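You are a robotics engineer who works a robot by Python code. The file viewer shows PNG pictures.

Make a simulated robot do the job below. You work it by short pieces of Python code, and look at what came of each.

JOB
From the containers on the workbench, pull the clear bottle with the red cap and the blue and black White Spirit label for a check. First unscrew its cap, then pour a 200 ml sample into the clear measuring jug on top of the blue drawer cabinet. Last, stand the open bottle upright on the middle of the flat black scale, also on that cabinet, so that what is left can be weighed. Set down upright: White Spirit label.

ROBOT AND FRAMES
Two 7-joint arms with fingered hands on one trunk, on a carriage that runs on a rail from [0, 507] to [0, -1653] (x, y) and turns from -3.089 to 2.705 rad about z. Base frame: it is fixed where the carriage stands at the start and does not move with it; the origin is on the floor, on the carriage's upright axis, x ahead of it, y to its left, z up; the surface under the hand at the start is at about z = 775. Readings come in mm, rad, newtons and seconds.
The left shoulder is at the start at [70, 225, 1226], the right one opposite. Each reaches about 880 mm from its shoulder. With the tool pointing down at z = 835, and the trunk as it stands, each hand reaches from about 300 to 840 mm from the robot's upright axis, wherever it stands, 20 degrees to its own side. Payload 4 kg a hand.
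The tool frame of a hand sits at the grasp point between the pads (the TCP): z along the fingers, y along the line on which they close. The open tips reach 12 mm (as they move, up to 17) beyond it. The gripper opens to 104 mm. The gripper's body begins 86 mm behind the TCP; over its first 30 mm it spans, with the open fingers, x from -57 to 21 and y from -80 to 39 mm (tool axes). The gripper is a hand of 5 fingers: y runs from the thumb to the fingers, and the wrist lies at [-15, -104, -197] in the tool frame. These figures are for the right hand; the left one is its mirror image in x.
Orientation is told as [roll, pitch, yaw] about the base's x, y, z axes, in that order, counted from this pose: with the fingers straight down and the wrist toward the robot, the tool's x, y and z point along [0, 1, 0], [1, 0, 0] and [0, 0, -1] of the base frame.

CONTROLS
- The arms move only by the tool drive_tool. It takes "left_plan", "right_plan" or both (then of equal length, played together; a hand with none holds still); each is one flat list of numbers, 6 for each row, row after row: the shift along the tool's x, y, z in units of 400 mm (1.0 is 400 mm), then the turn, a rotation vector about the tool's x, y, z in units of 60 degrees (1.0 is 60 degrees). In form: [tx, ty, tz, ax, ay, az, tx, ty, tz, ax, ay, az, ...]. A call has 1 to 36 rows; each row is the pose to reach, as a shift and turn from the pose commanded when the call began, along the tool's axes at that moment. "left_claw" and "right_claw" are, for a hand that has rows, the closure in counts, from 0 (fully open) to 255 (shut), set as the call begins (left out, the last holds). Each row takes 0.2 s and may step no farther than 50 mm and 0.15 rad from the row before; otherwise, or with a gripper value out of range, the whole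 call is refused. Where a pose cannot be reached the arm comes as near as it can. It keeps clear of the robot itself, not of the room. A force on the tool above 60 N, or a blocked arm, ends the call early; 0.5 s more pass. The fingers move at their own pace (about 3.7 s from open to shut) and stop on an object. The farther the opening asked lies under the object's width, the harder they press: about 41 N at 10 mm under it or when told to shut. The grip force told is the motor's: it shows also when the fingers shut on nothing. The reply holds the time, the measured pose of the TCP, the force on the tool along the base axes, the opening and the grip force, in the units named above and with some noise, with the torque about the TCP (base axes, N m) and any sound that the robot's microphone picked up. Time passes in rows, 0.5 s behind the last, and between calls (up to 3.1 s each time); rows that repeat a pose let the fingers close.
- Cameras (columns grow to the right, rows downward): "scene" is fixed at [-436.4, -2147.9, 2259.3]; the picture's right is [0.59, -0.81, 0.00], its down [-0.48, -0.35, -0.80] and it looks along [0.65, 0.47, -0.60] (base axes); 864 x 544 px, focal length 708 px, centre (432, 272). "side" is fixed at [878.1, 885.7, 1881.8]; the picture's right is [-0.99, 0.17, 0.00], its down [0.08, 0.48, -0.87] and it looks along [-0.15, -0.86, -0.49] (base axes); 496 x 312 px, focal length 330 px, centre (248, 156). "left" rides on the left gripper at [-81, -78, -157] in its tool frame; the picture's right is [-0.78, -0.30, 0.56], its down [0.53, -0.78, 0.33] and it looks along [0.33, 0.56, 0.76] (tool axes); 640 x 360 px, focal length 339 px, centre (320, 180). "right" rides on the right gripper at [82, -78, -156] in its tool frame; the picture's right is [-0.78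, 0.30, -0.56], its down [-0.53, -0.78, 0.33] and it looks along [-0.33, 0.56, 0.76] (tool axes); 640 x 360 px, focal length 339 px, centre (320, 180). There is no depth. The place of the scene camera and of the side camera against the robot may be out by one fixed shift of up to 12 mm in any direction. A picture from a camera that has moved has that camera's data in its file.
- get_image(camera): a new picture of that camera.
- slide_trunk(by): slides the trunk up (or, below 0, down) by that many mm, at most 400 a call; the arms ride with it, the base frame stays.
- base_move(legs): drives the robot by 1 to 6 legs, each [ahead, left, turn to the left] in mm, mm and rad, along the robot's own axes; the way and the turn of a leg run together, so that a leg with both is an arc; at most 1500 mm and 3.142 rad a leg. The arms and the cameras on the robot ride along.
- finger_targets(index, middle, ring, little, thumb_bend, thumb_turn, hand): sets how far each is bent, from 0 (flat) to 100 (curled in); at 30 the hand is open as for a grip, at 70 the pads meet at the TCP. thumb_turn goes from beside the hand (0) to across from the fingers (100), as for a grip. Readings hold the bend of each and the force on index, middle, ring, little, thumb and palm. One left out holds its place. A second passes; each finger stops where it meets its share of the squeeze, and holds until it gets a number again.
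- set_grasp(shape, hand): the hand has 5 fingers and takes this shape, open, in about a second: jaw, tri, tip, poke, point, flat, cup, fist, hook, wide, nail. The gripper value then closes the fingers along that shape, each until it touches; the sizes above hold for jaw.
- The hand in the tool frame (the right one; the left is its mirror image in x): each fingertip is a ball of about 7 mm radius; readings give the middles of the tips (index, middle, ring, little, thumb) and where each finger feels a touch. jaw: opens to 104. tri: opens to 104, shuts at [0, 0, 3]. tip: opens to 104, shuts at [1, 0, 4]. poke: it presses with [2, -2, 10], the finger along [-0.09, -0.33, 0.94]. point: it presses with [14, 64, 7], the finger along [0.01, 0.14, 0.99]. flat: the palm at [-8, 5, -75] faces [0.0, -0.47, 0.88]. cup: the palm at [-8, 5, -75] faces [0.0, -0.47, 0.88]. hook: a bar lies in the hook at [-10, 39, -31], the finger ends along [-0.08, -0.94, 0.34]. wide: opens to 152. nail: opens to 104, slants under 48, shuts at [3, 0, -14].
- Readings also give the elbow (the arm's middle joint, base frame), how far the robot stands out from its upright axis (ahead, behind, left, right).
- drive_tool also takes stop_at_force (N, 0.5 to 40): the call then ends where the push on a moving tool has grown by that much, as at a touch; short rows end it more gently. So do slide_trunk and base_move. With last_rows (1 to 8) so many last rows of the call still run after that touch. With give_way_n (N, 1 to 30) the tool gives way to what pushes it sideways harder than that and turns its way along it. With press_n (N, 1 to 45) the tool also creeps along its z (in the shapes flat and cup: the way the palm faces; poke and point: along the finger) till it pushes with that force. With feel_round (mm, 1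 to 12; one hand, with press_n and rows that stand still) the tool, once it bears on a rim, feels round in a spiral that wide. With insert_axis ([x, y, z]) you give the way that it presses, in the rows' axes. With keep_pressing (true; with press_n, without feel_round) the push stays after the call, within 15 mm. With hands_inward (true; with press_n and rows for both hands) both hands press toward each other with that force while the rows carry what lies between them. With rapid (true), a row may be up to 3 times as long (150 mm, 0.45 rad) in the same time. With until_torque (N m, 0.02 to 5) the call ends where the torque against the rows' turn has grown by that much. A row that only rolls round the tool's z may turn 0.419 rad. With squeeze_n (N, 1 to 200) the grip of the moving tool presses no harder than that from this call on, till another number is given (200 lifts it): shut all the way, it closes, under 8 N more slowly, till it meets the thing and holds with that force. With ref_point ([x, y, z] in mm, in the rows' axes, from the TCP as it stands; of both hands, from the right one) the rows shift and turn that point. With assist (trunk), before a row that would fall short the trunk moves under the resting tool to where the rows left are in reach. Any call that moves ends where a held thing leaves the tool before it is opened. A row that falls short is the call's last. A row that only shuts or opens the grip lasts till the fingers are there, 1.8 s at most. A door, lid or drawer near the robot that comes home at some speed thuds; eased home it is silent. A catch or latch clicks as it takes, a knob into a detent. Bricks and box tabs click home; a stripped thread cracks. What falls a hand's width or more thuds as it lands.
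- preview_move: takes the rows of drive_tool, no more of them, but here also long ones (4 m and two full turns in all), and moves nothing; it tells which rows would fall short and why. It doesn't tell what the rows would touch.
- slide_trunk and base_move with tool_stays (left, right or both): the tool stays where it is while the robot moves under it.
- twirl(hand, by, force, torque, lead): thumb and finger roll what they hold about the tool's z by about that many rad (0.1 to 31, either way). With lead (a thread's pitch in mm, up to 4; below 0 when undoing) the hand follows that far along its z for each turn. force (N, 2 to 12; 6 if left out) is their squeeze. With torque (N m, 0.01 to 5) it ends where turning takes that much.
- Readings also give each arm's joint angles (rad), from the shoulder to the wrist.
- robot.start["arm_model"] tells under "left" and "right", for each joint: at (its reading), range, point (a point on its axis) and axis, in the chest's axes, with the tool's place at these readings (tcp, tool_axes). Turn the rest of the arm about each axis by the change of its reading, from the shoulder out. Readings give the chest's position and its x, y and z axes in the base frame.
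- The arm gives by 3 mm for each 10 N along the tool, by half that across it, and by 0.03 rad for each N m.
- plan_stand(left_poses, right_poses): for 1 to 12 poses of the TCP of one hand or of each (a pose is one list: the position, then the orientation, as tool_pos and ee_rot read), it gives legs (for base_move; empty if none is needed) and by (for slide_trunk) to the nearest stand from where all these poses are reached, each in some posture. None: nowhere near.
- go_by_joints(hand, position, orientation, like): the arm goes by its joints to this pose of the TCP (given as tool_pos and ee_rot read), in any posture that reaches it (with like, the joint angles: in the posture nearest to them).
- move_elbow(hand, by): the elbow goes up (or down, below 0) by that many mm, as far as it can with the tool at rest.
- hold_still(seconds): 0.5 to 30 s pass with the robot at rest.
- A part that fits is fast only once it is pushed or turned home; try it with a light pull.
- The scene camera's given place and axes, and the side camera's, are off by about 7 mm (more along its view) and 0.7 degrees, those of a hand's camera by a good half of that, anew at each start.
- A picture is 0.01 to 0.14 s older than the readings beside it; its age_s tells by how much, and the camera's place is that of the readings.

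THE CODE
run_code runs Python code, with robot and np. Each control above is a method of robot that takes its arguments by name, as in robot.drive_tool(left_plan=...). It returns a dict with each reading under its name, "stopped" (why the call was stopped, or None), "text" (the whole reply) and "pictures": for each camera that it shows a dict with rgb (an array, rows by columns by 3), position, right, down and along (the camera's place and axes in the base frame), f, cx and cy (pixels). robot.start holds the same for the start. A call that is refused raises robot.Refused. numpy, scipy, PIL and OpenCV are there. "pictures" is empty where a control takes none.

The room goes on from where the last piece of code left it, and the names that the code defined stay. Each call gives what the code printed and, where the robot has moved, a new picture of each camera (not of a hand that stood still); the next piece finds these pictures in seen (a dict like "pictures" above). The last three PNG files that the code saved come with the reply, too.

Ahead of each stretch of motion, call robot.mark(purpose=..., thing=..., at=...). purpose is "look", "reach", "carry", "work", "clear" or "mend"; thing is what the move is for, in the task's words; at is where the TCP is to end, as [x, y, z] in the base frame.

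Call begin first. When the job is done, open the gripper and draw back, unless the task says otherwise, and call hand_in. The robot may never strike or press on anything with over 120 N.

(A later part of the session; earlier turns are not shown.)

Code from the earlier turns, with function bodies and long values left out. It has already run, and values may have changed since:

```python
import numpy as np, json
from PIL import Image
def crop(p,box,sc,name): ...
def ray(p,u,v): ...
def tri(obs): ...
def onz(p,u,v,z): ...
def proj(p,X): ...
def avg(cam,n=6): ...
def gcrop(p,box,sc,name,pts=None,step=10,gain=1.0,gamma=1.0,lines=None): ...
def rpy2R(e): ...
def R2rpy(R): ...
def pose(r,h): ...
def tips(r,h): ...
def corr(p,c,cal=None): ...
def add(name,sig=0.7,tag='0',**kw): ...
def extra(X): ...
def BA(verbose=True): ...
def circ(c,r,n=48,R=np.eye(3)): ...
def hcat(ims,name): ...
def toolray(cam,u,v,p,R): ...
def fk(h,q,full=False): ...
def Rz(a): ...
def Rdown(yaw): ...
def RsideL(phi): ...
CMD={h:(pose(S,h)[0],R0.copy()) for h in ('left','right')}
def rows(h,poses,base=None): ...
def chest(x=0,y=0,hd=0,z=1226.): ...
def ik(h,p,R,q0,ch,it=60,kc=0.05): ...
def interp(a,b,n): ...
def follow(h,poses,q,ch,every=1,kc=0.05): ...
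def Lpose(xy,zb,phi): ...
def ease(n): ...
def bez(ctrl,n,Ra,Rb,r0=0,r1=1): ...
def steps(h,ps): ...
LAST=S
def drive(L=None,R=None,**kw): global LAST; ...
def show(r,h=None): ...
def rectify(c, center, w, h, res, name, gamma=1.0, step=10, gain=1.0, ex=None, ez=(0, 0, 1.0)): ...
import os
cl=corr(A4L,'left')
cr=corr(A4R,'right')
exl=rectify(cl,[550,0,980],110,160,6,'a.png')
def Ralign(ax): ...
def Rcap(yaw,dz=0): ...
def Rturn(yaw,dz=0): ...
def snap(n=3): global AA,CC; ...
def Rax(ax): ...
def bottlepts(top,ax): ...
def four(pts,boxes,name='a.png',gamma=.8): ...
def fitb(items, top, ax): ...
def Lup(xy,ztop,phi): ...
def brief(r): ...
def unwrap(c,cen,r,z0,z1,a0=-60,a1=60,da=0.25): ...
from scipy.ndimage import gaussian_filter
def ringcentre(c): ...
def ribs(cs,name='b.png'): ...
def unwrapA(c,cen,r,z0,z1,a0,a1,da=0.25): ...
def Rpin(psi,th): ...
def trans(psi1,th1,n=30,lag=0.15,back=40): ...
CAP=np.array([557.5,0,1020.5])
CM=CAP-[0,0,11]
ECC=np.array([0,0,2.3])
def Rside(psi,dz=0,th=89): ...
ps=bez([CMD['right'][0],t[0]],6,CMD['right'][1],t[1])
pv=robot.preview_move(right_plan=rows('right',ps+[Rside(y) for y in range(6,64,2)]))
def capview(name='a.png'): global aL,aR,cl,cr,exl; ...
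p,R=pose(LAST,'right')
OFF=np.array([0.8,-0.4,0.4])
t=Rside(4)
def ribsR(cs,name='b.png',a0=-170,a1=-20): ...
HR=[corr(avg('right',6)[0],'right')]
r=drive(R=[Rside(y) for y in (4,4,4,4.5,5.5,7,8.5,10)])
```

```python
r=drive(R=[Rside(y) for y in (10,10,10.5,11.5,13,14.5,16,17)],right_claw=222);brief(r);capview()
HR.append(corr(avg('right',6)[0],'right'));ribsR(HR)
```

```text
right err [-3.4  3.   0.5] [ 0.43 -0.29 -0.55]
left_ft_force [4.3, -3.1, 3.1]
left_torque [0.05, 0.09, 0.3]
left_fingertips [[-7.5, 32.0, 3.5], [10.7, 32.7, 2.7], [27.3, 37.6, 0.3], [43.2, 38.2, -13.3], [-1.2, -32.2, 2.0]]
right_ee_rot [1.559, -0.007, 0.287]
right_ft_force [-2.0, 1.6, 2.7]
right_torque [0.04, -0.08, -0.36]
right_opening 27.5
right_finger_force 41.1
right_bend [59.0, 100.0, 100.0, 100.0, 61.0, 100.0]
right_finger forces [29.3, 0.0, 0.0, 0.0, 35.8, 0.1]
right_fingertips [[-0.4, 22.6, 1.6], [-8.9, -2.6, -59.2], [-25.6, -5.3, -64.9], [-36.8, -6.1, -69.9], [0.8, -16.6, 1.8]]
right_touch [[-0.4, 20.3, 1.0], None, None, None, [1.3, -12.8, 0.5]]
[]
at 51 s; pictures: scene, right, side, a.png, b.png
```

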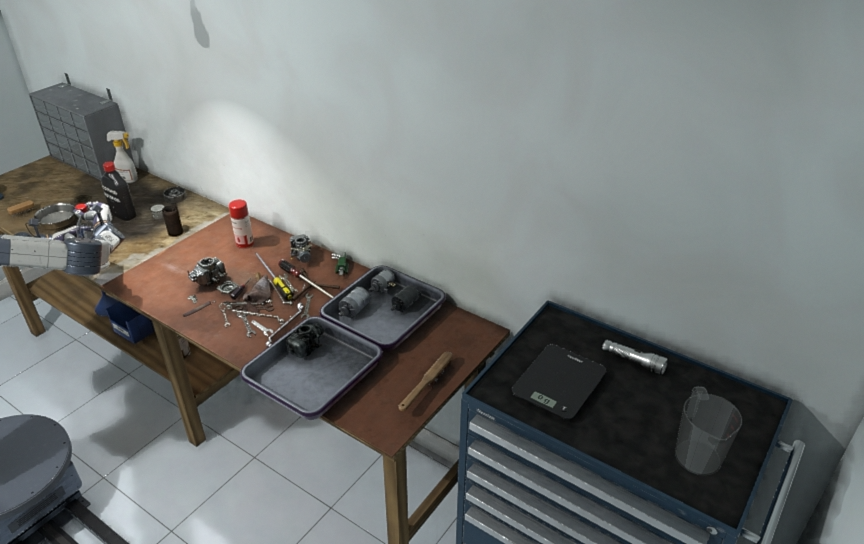

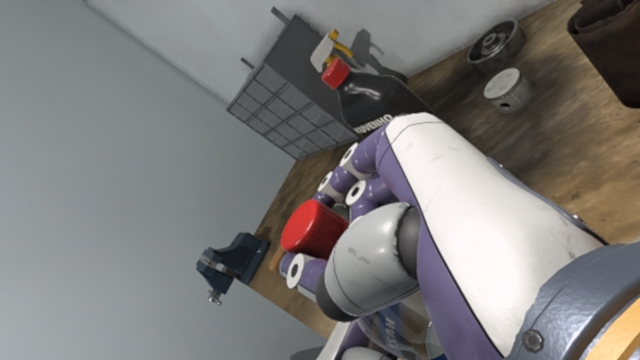

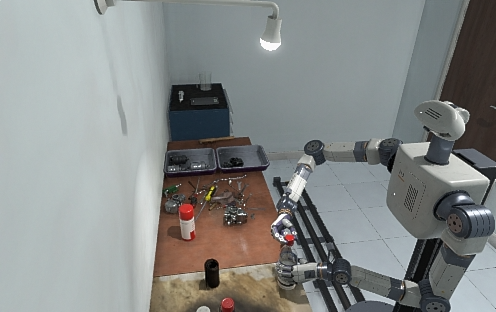

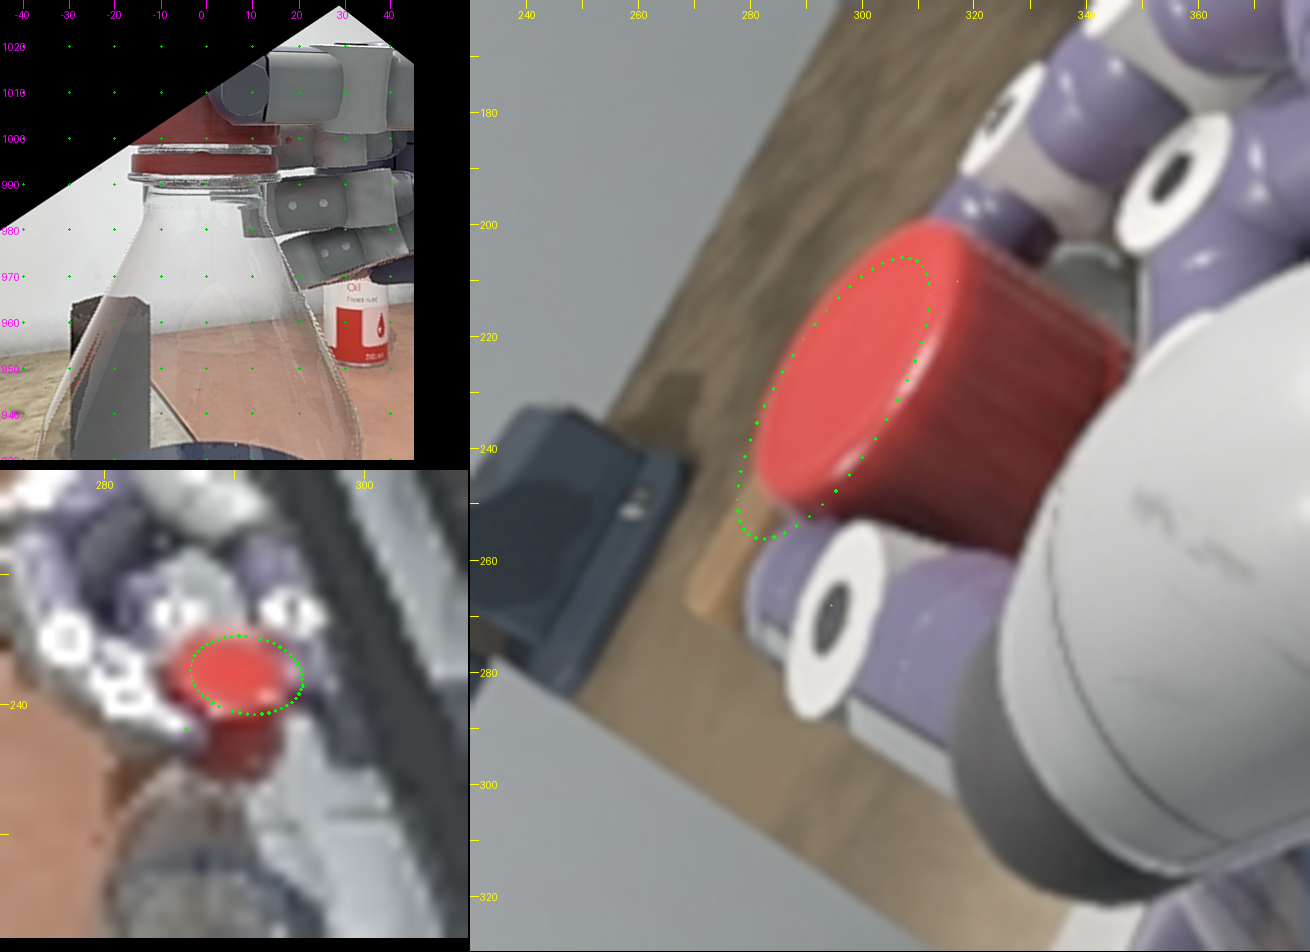

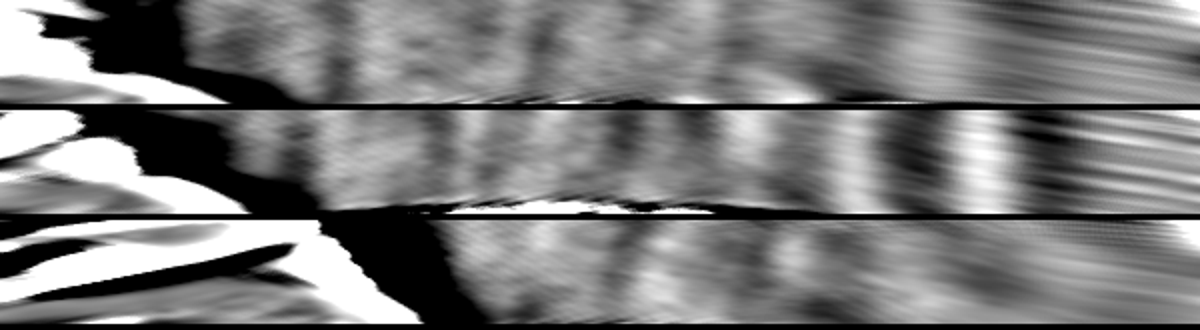

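```python
ps=[]
for i,y in enumerate((18,19.5,21,22,23)):
    ECC=np.array([0,0.4*(i+1),2.3]);ps.append(Rside(y))
r=drive(R=ps);brief(r);capview()
```

```text
right err [-0.5  1.8  1.5] [ 0.27  0.05 -1.06]
left_ft_force [3.2, -3.5, 2.9]
left_torque [0.12, 0.04, 0.5]
left_fingertips [[-7.5, 32.0, 3.5], [10.7, 32.7, 2.7], [27.3, 37.6, 0.3], [43.2, 38.2, -13.3], [-1.2, -32.2, 2.0]]
right_ee_rot [1.558, -0.001, 0.383]
right_ft_force [-1.7, 2.7, 2.4]
right_torque [0.03, -0.11, -0.56]
right_opening 27.3
right_finger_force 41.4
right_bend [59.0, 100.0, 100.0, 100.0, 61.0, 100.0]
right_finger forces [30.2, 0.0, 0.1, 0.0, 36.4, 0.0]
right_fingertips [[-0.4, 22.6, 1.6], [-8.9, -2.6, -59.2], [-25.6, -5.3, -64.9], [-36.8, -6.1, -69.9], [0.8, -16.6, 1.8]]
right_touch [[-0.2, 19.3, 1.4], None, None, None, [0.0, -14.3, -1.8]]
[]
at 52 s; pictures: scene, right, side, a.png
```

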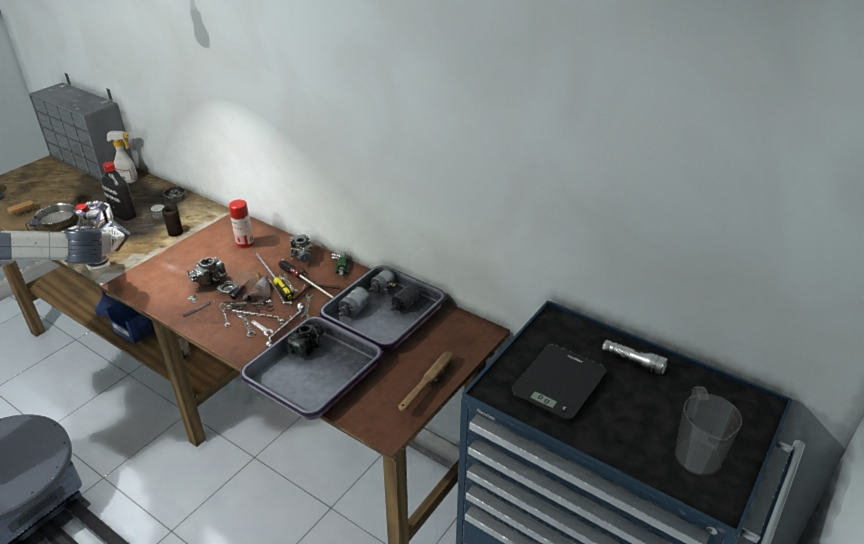

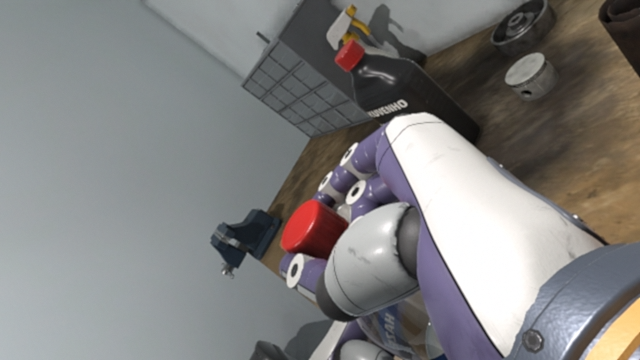

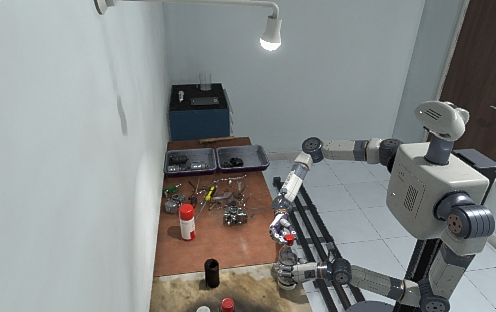

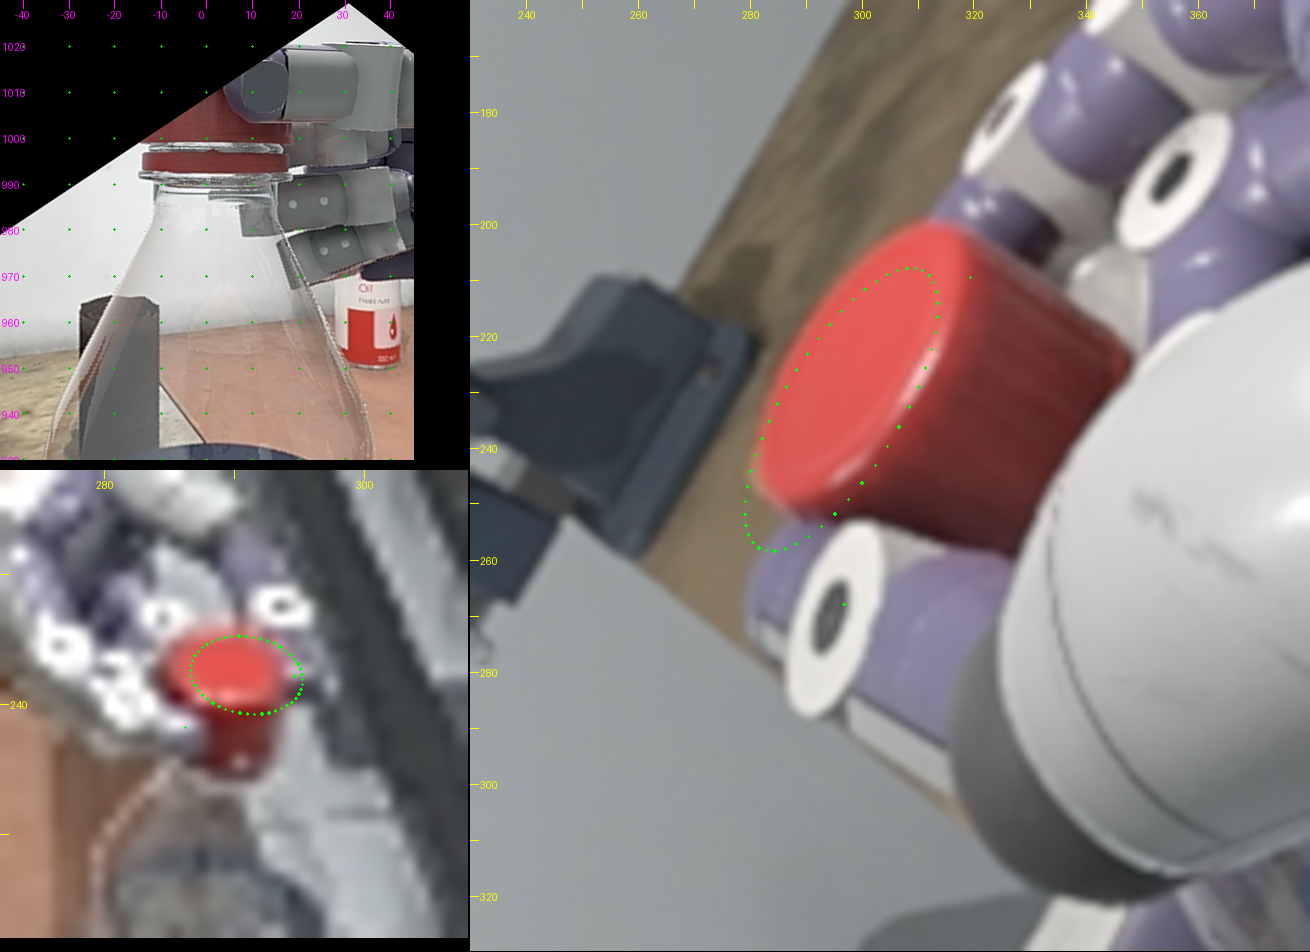

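```python
R_a=avg('right',8)[0];L_a=avg('left',4)[0]
r=drive(R=[Rside(y,0.1) for y in (24,25.5,27,28.5,30)]);brief(r)
R_b=avg('right',8)[0];L_b=avg('left',4)[0]
def hpcrop(p,box,sc,gain=12):
    w=p['rgb'][...,0];hp=w-gaussian_filter(w,2.5)
    return Image.fromarray(np.clip(128+gain*hp,0,255).astype(np.uint8)).crop(box).resize(((box[2]-box[0])*sc,(box[3]-box[1])*sc),Image.BICUBIC).convert('RGB')
hcat([hpcrop(p,(280,190,355,270),9) for p in (R_a,R_b)],'a.png')
hcat([Image.fromarray(p['rgb'].astype(np.uint8)).crop((230,0,560,330)).resize((825,825),Image.BICUBIC) for p in (L_a,L_b)],'b.png')
```

```text
right err [-2.9  3.2  1.1] [ 0.67  0.18 -0.49]
left_ft_force [5.5, -2.6, 3.2]
left_torque [0.1, 0.23, 0.25]
left_fingertips [[-7.5, 32.0, 3.5], [10.3, 32.8, 3.0], [27.3, 37.6, 0.3], [42.4, 37.1, -12.5], [-1.2, -32.2, 2.0]]
right_ee_rot [1.565, -0.003, 0.515]
right_ft_force [-4.2, 2.2, 3.9]
right_torque [0.0, -0.06, -0.29]
right_opening 27.9
right_finger_force 41.5
right_bend [59.0, 100.0, 100.0, 100.0, 62.0, 100.0]
right_finger forces [24.8, 0.1, 0.0, 0.1, 32.0, 0.0]
right_fingertips [[-0.1, 21.8, 1.6], [-8.9, -2.6, -59.2], [-25.6, -5.3, -64.9], [-36.8, -6.1, -69.9], [0.9, -13.2, 0.1]]
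right_touch [[0.2, 19.2, -0.2], None, None, None, [1.3, -11.4, -4.2]]
[]
at 54 s; pictures: scene, right, side, a.png, b.png
```

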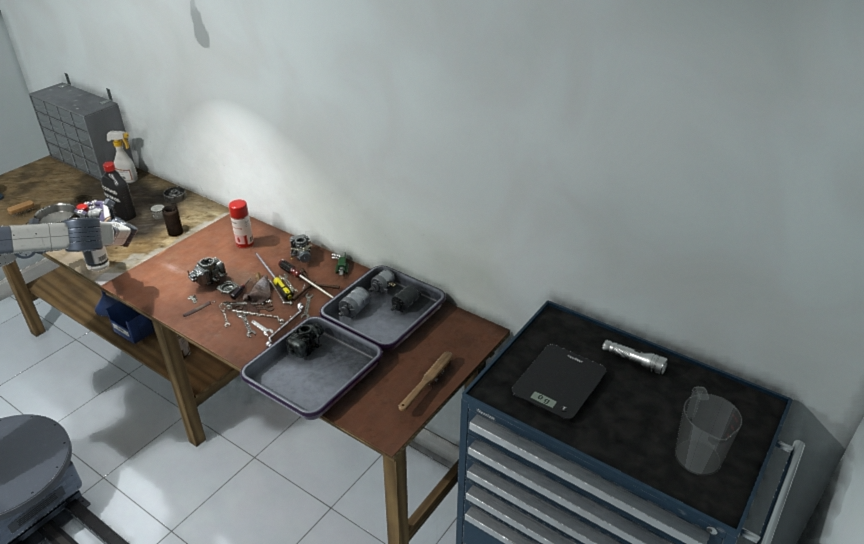

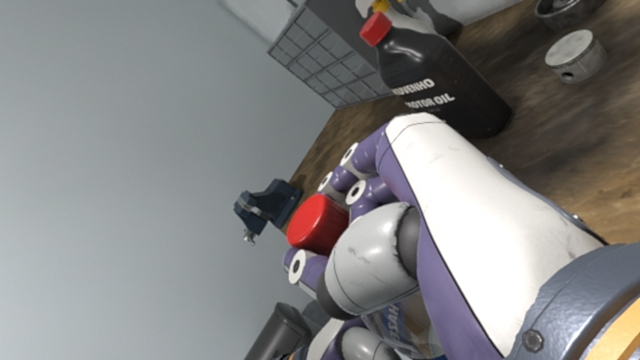

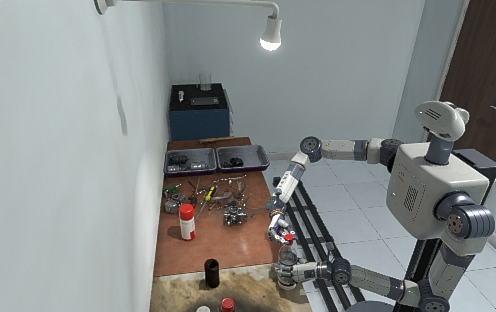

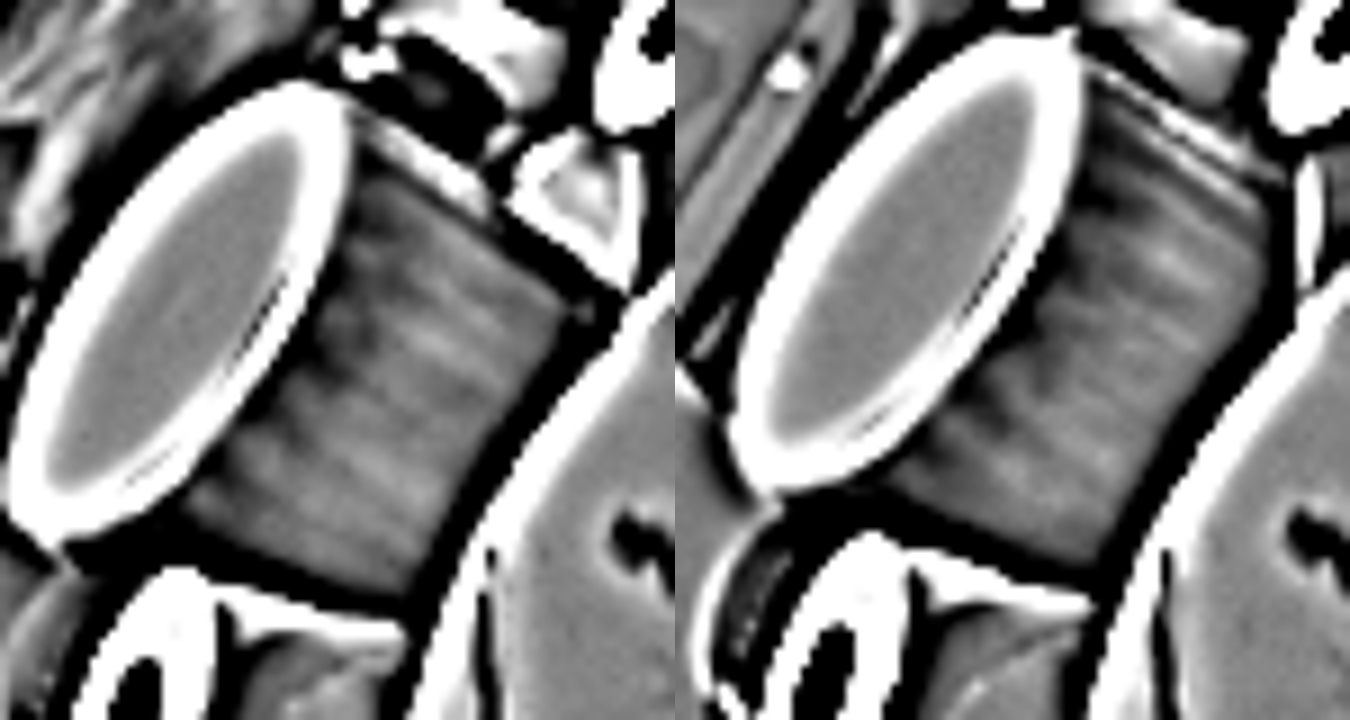

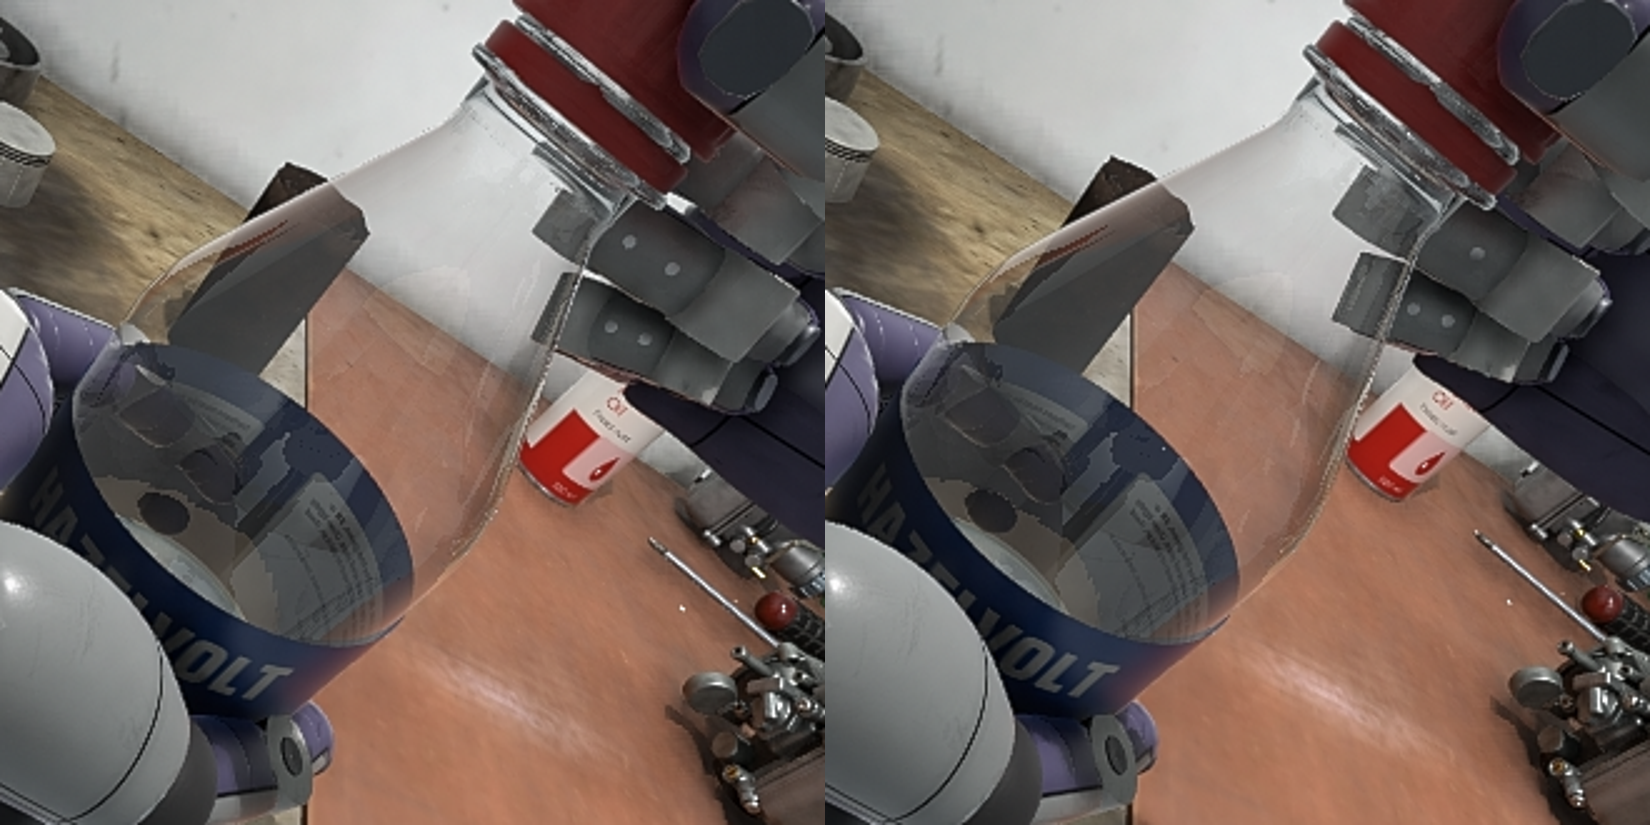

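```python
L_b=avg('left',10)[0]
def hp2(p,box,sc,gain=22,s=4):
    w=gaussian_filter(p['rgb'][...,0],0.7);hp=w-gaussian_filter(w,s)
    return Image.fromarray(np.clip(128+gain*hp,0,255).astype(np.uint8)).crop(box).resize(((box[2]-box[0])*sc,(box[3]-box[1])*sc),Image.BICUBIC).convert('RGB')
def st(p,box,sc,lo=55,hi=100):
    w=(p['rgb'][...,0]-lo)/(hi-lo)*255
    return Image.fromarray(np.clip(w,0,255).astype(np.uint8)).crop(box).resize(((box[2]-box[0])*sc,(box[3]-box[1])*sc),Image.BICUBIC).convert('RGB')
hcat([st(p,(415,0,525,85),7) for p in (L_a,L_b)],'a.png')
hcat([st(p,(280,190,355,270),9,50,140) for p in (R_a,R_b)],'b.png')
p,R=pose(LAST,'right');cr=corr(R_b,'right')
for uv in [(294.5,233),(300,224.3),(306,219.2)]:
    o,d=toolray(cr,*uv,p,R);print(o+d*(10.5-o[0])/d[0])
```

```text
[10.5        -0.31743571 -2.26507724]
[10.5         4.5228024  -5.21150447]
[ 10.5          6.31798029 -10.5023991 ]
at 54 s; pictures: a.png, b.png
```

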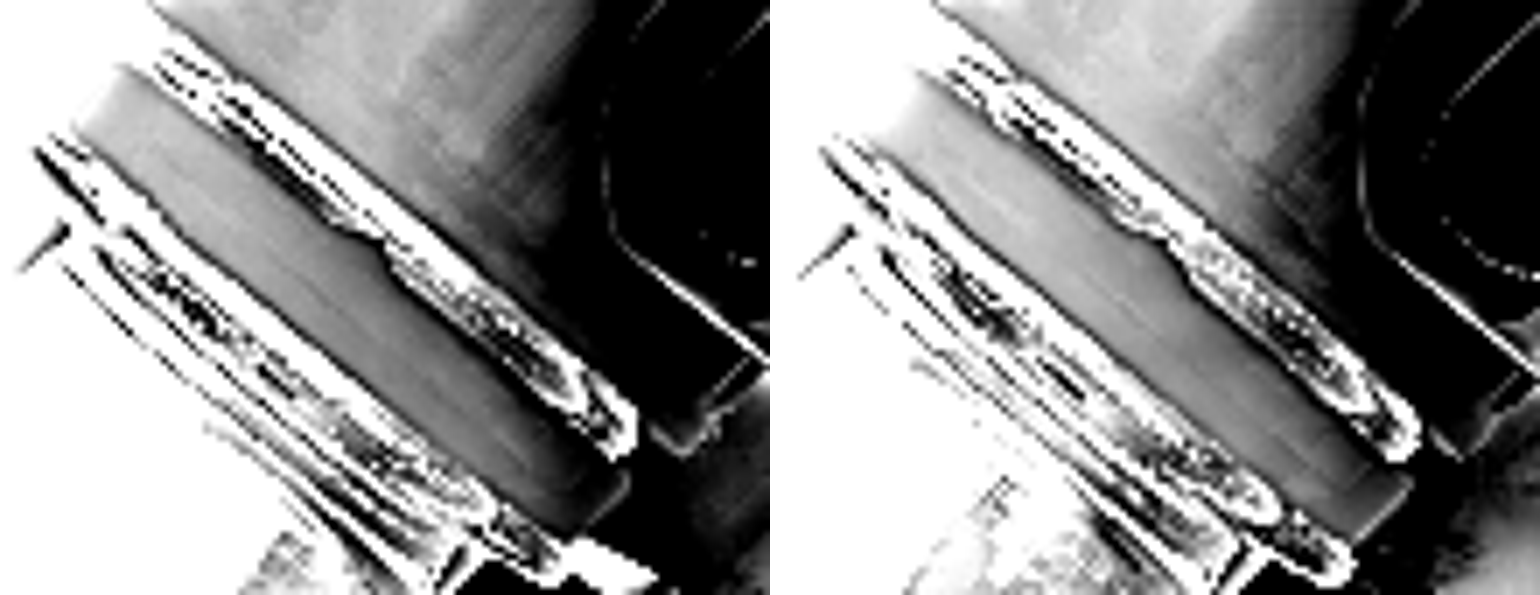

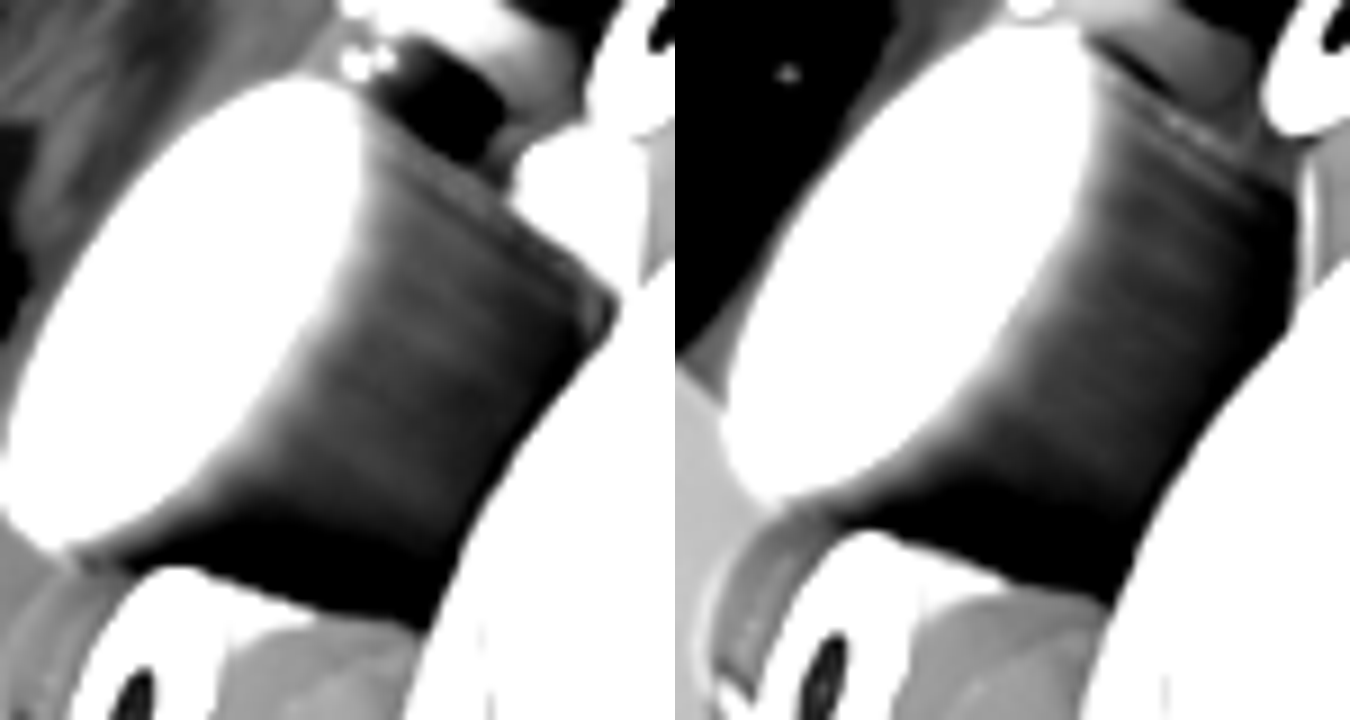

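```python
E0=ECC.copy();E1=np.array([0,4.5,-7.]);ys=(30,30,30.5,31.5,33,34.5,36);ps=[]
for i,y in enumerate(ys):
    ECC=E0+(E1-E0)*min(1,(i+1)/4);ps.append(Rside(y,1.0))
r=drive(R=ps,right_claw=240);brief(r);capview()
```

```text
right err [-1.7  1.9 -0.8] [ 0.2   0.08 -0.48]
left_ft_force [0.6, 0.0, 3.8]
left_torque [-0.16, 0.11, 0.28]
left_fingertips [[-7.5, 32.0, 3.5], [10.3, 32.8, 3.0], [27.3, 37.6, 0.3], [42.7, 37.7, -13.0], [-1.2, -32.2, 2.0]]
right_ee_rot [1.557, -0.001, 0.62]
right_ft_force [-1.6, -0.2, 0.8]
right_torque [-0.09, -0.04, -0.37]
right_opening 27.9
right_finger_force 40.9
right_bend [59.0, 100.0, 100.0, 100.0, 62.0, 100.0]
right_finger forces [21.1, 11.4, 0.0, 0.0, 32.4, 0.1]
right_fingertips [[-0.1, 21.8, 1.6], [-9.2, -1.9, -59.9], [-25.6, -5.3, -64.9], [-36.8, -6.1, -69.9], [1.4, -11.7, -0.7]]
right_touch [[0.1, 20.3, -2.5], [-10.1, 11.9, -26.7], None, None, [1.5, -9.4, -4.7]]
[]
at 55 s; pictures: scene, right, side, a.png
```

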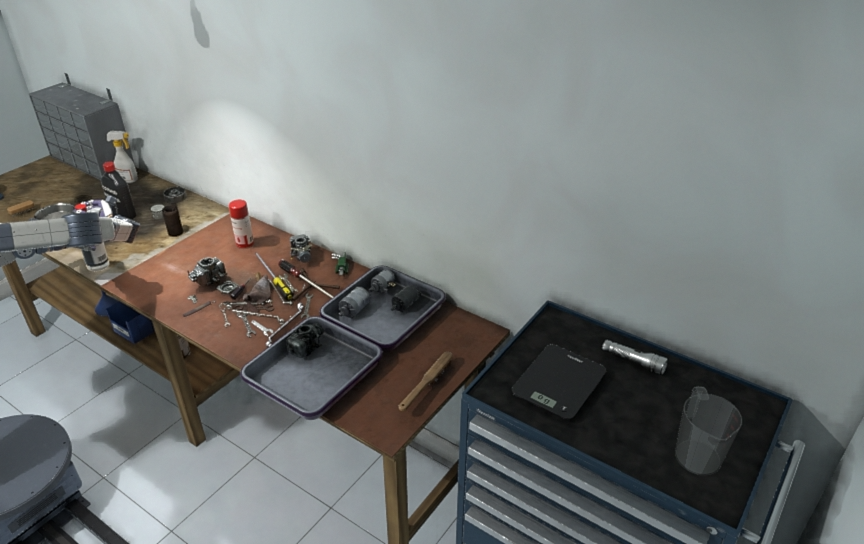

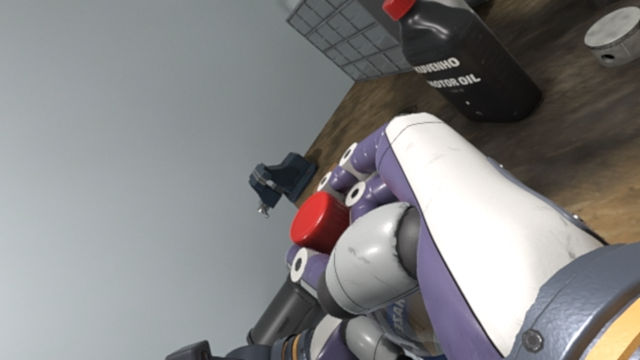

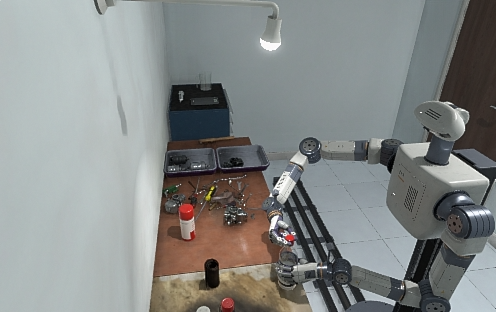

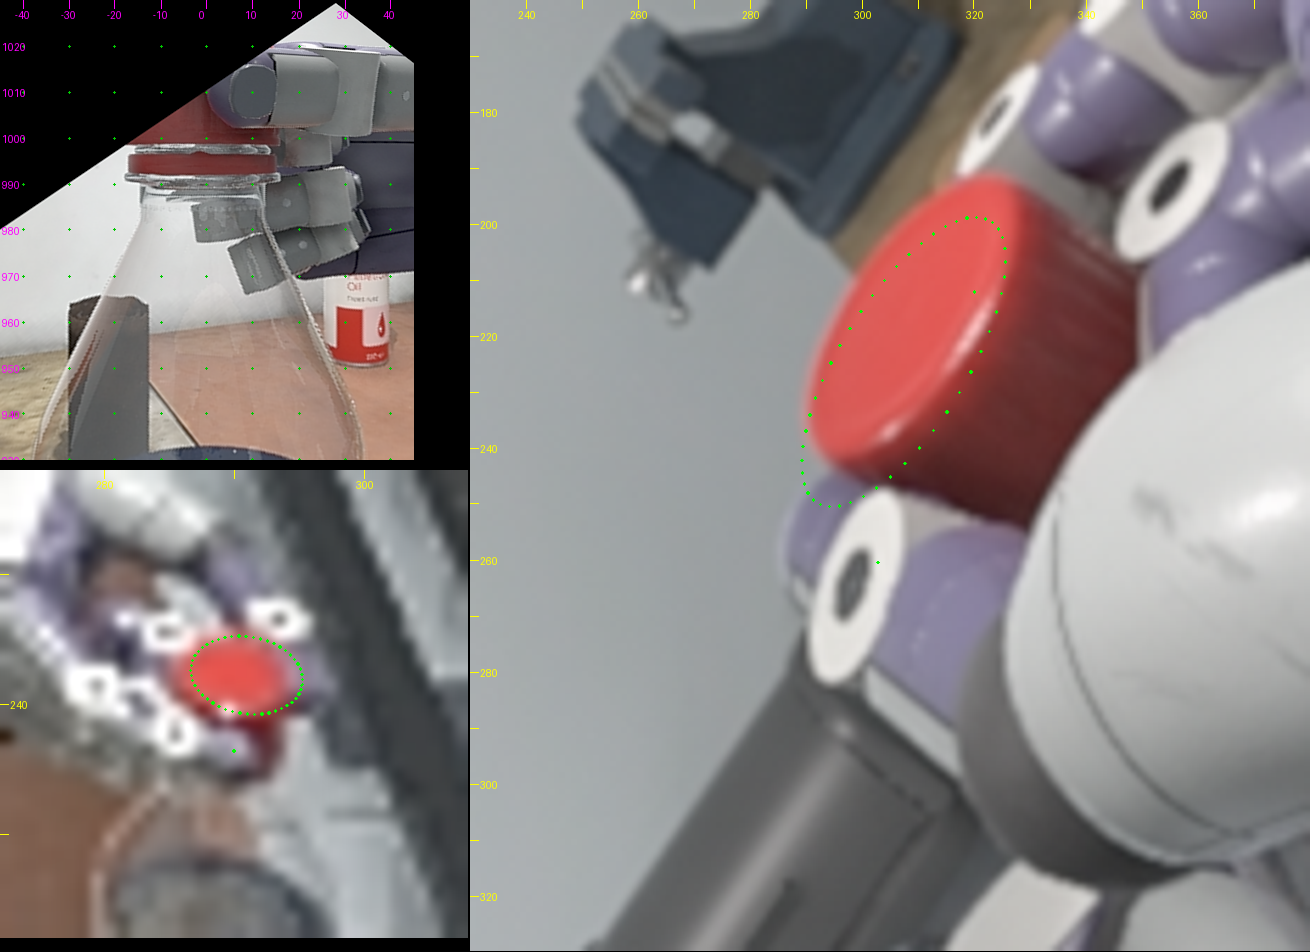

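```python
r=drive(R=[Rside(y,1.0) for y in (37,38.5,40,41.5,43,44)]);brief(r);capview()
```

```text
right err [-0.8  0.6  0.6] [ 0.03  0.11 -0.91]
left_ft_force [1.8, -0.9, 2.8]
left_torque [-0.07, 0.14, 0.43]
left_fingertips [[-7.5, 32.0, 3.5], [10.3, 32.8, 3.0], [27.3, 37.6, 0.3], [42.7, 37.7, -13.0], [-1.2, -32.2, 2.0]]
right_ee_rot [1.555, 0.001, 0.752]
right_ft_force [-2.1, -0.5, 0.5]
right_torque [-0.17, -0.1, -0.55]
right_opening 27.0
right_finger_force 40.9
right_bend [61.0, 100.0, 100.0, 100.0, 62.0, 100.0]
right_finger forces [22.7, 18.3, 0.0, 0.0, 34.3, 0.0]
right_fingertips [[-0.4, 21.1, 2.0], [-9.3, -2.3, -62.7], [-25.6, -5.3, -64.9], [-36.8, -6.1, -69.9], [0.9, -11.7, 0.4]]
right_touch [[0.2, 19.8, -3.2], [-10.8, 13.9, -25.7], None, None, [1.6, -9.3, -4.2]]
[]
at 57 s; pictures: scene, right, side, a.png
```

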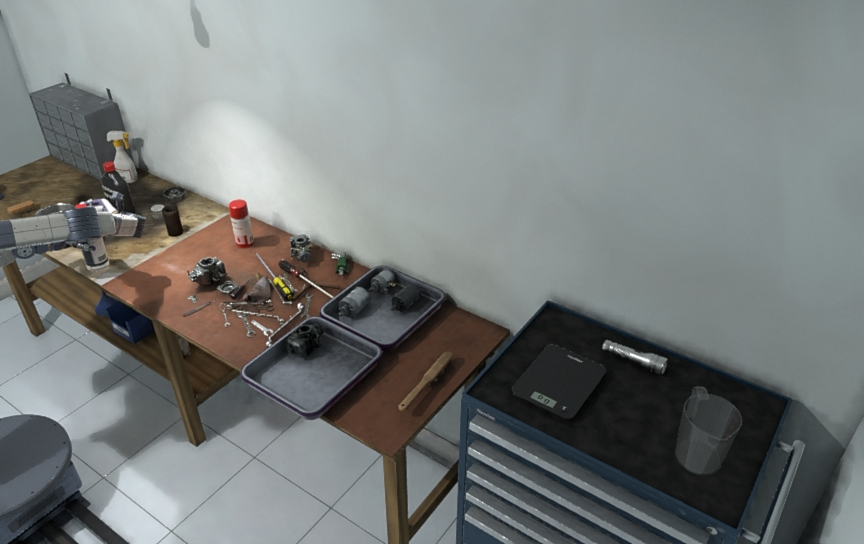

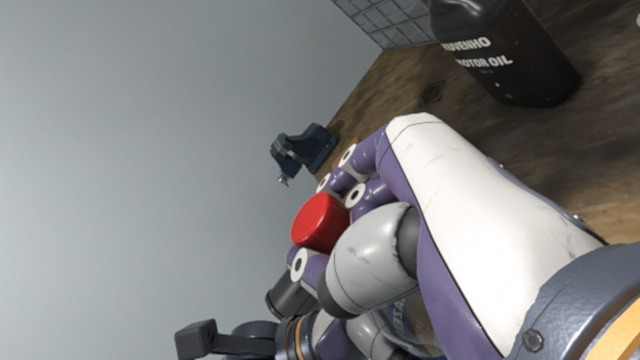

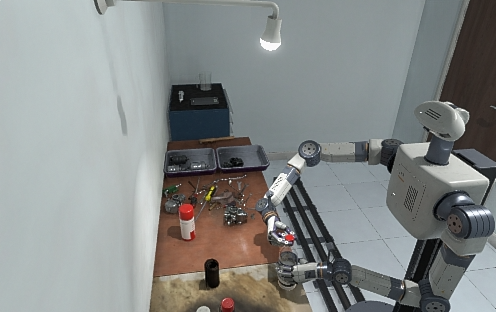

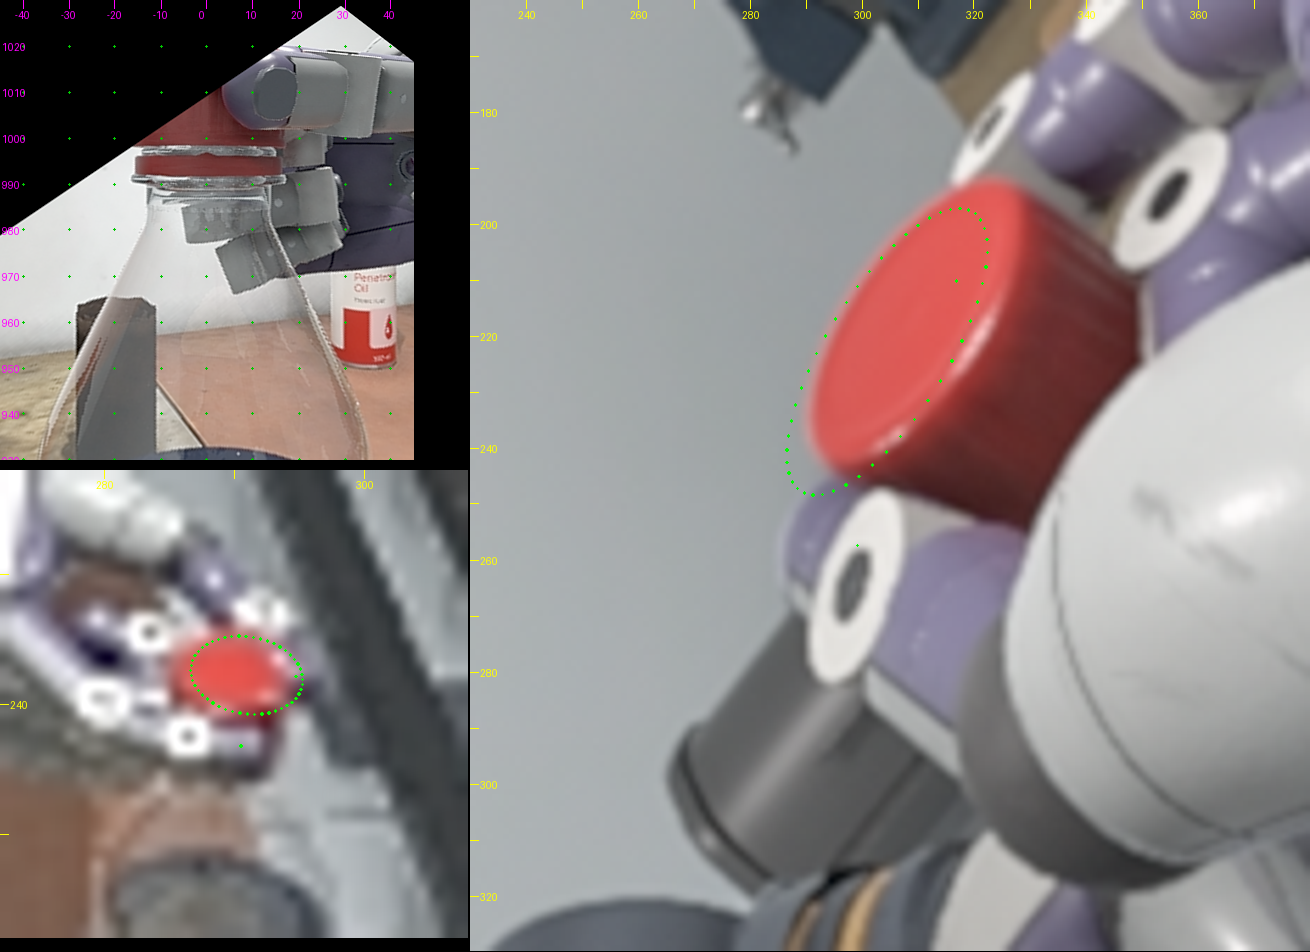

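```python
pv=robot.preview_move(right_plan=rows('right',[Rside(y,1.0) for y in range(46,82,2)]));print(pv['text'].split('\n')[0])
R_a=avg('right',8)[0];L_a=avg('left',8)[0]
r=drive(R=[Rside(y,1.0) for y in (45,46.5,48,49.5,51,52.5)]);brief(r)
R_b=avg('right',8)[0];L_b=avg('left',8)[0]
hcat([st(p,(415,0,525,85),7) for p in (L_a,L_b)],'a.png')
hcat([hpcrop(p,(280,185,355,265),9) for p in (R_a,R_b)],'b.png')
```

```text
right hand would fall short: row 13, 14, 15, 16, 17, 18 (row 13: the arm is stretched; short by 1.0 mm and 0.052 rad; no clear posture reaches the last pose from here; it does with the tool turned by [0.0, 0.0, -0.524] rad about the base axes; with assist the robot looks for a place from which the rows are in reach)
right err [-0.8  2.3  0.1] [-0.08 -0.11 -1.16]
left_ft_force [1.6, -1.5, 3.8]
left_torque [-0.15, 0.12, 0.61]
left_fingertips [[-6.1, 32.4, 2.1], [10.3, 32.8, 3.0], [27.3, 37.6, 0.3], [42.5, 37.4, -13.1], [-0.9, -31.2, 2.0]]
right_ee_rot [1.551, 0.0, 0.896]
right_ft_force [-0.6, -0.2, 0.5]
right_torque [-0.16, -0.15, -0.65]
right_opening 25.0
right_finger_force 40.7
right_bend [62.0, 100.0, 100.0, 100.0, 62.0, 100.0]
right_finger forces [21.4, 22.6, 0.0, 0.1, 36.2, 0.0]
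right_fingertips [[1.9, 20.0, 1.6], [-8.9, -3.9, -62.3], [-25.6, -5.3, -64.9], [-36.8, -6.1, -69.9], [1.3, -12.9, 1.5]]
right_touch [[0.1, 17.2, -1.1], [-9.6, 13.6, -27.1], None, None, [0.8, -10.2, -3.7]]
[]
at 59 s; pictures: scene, right, side, a.png, b.png
```

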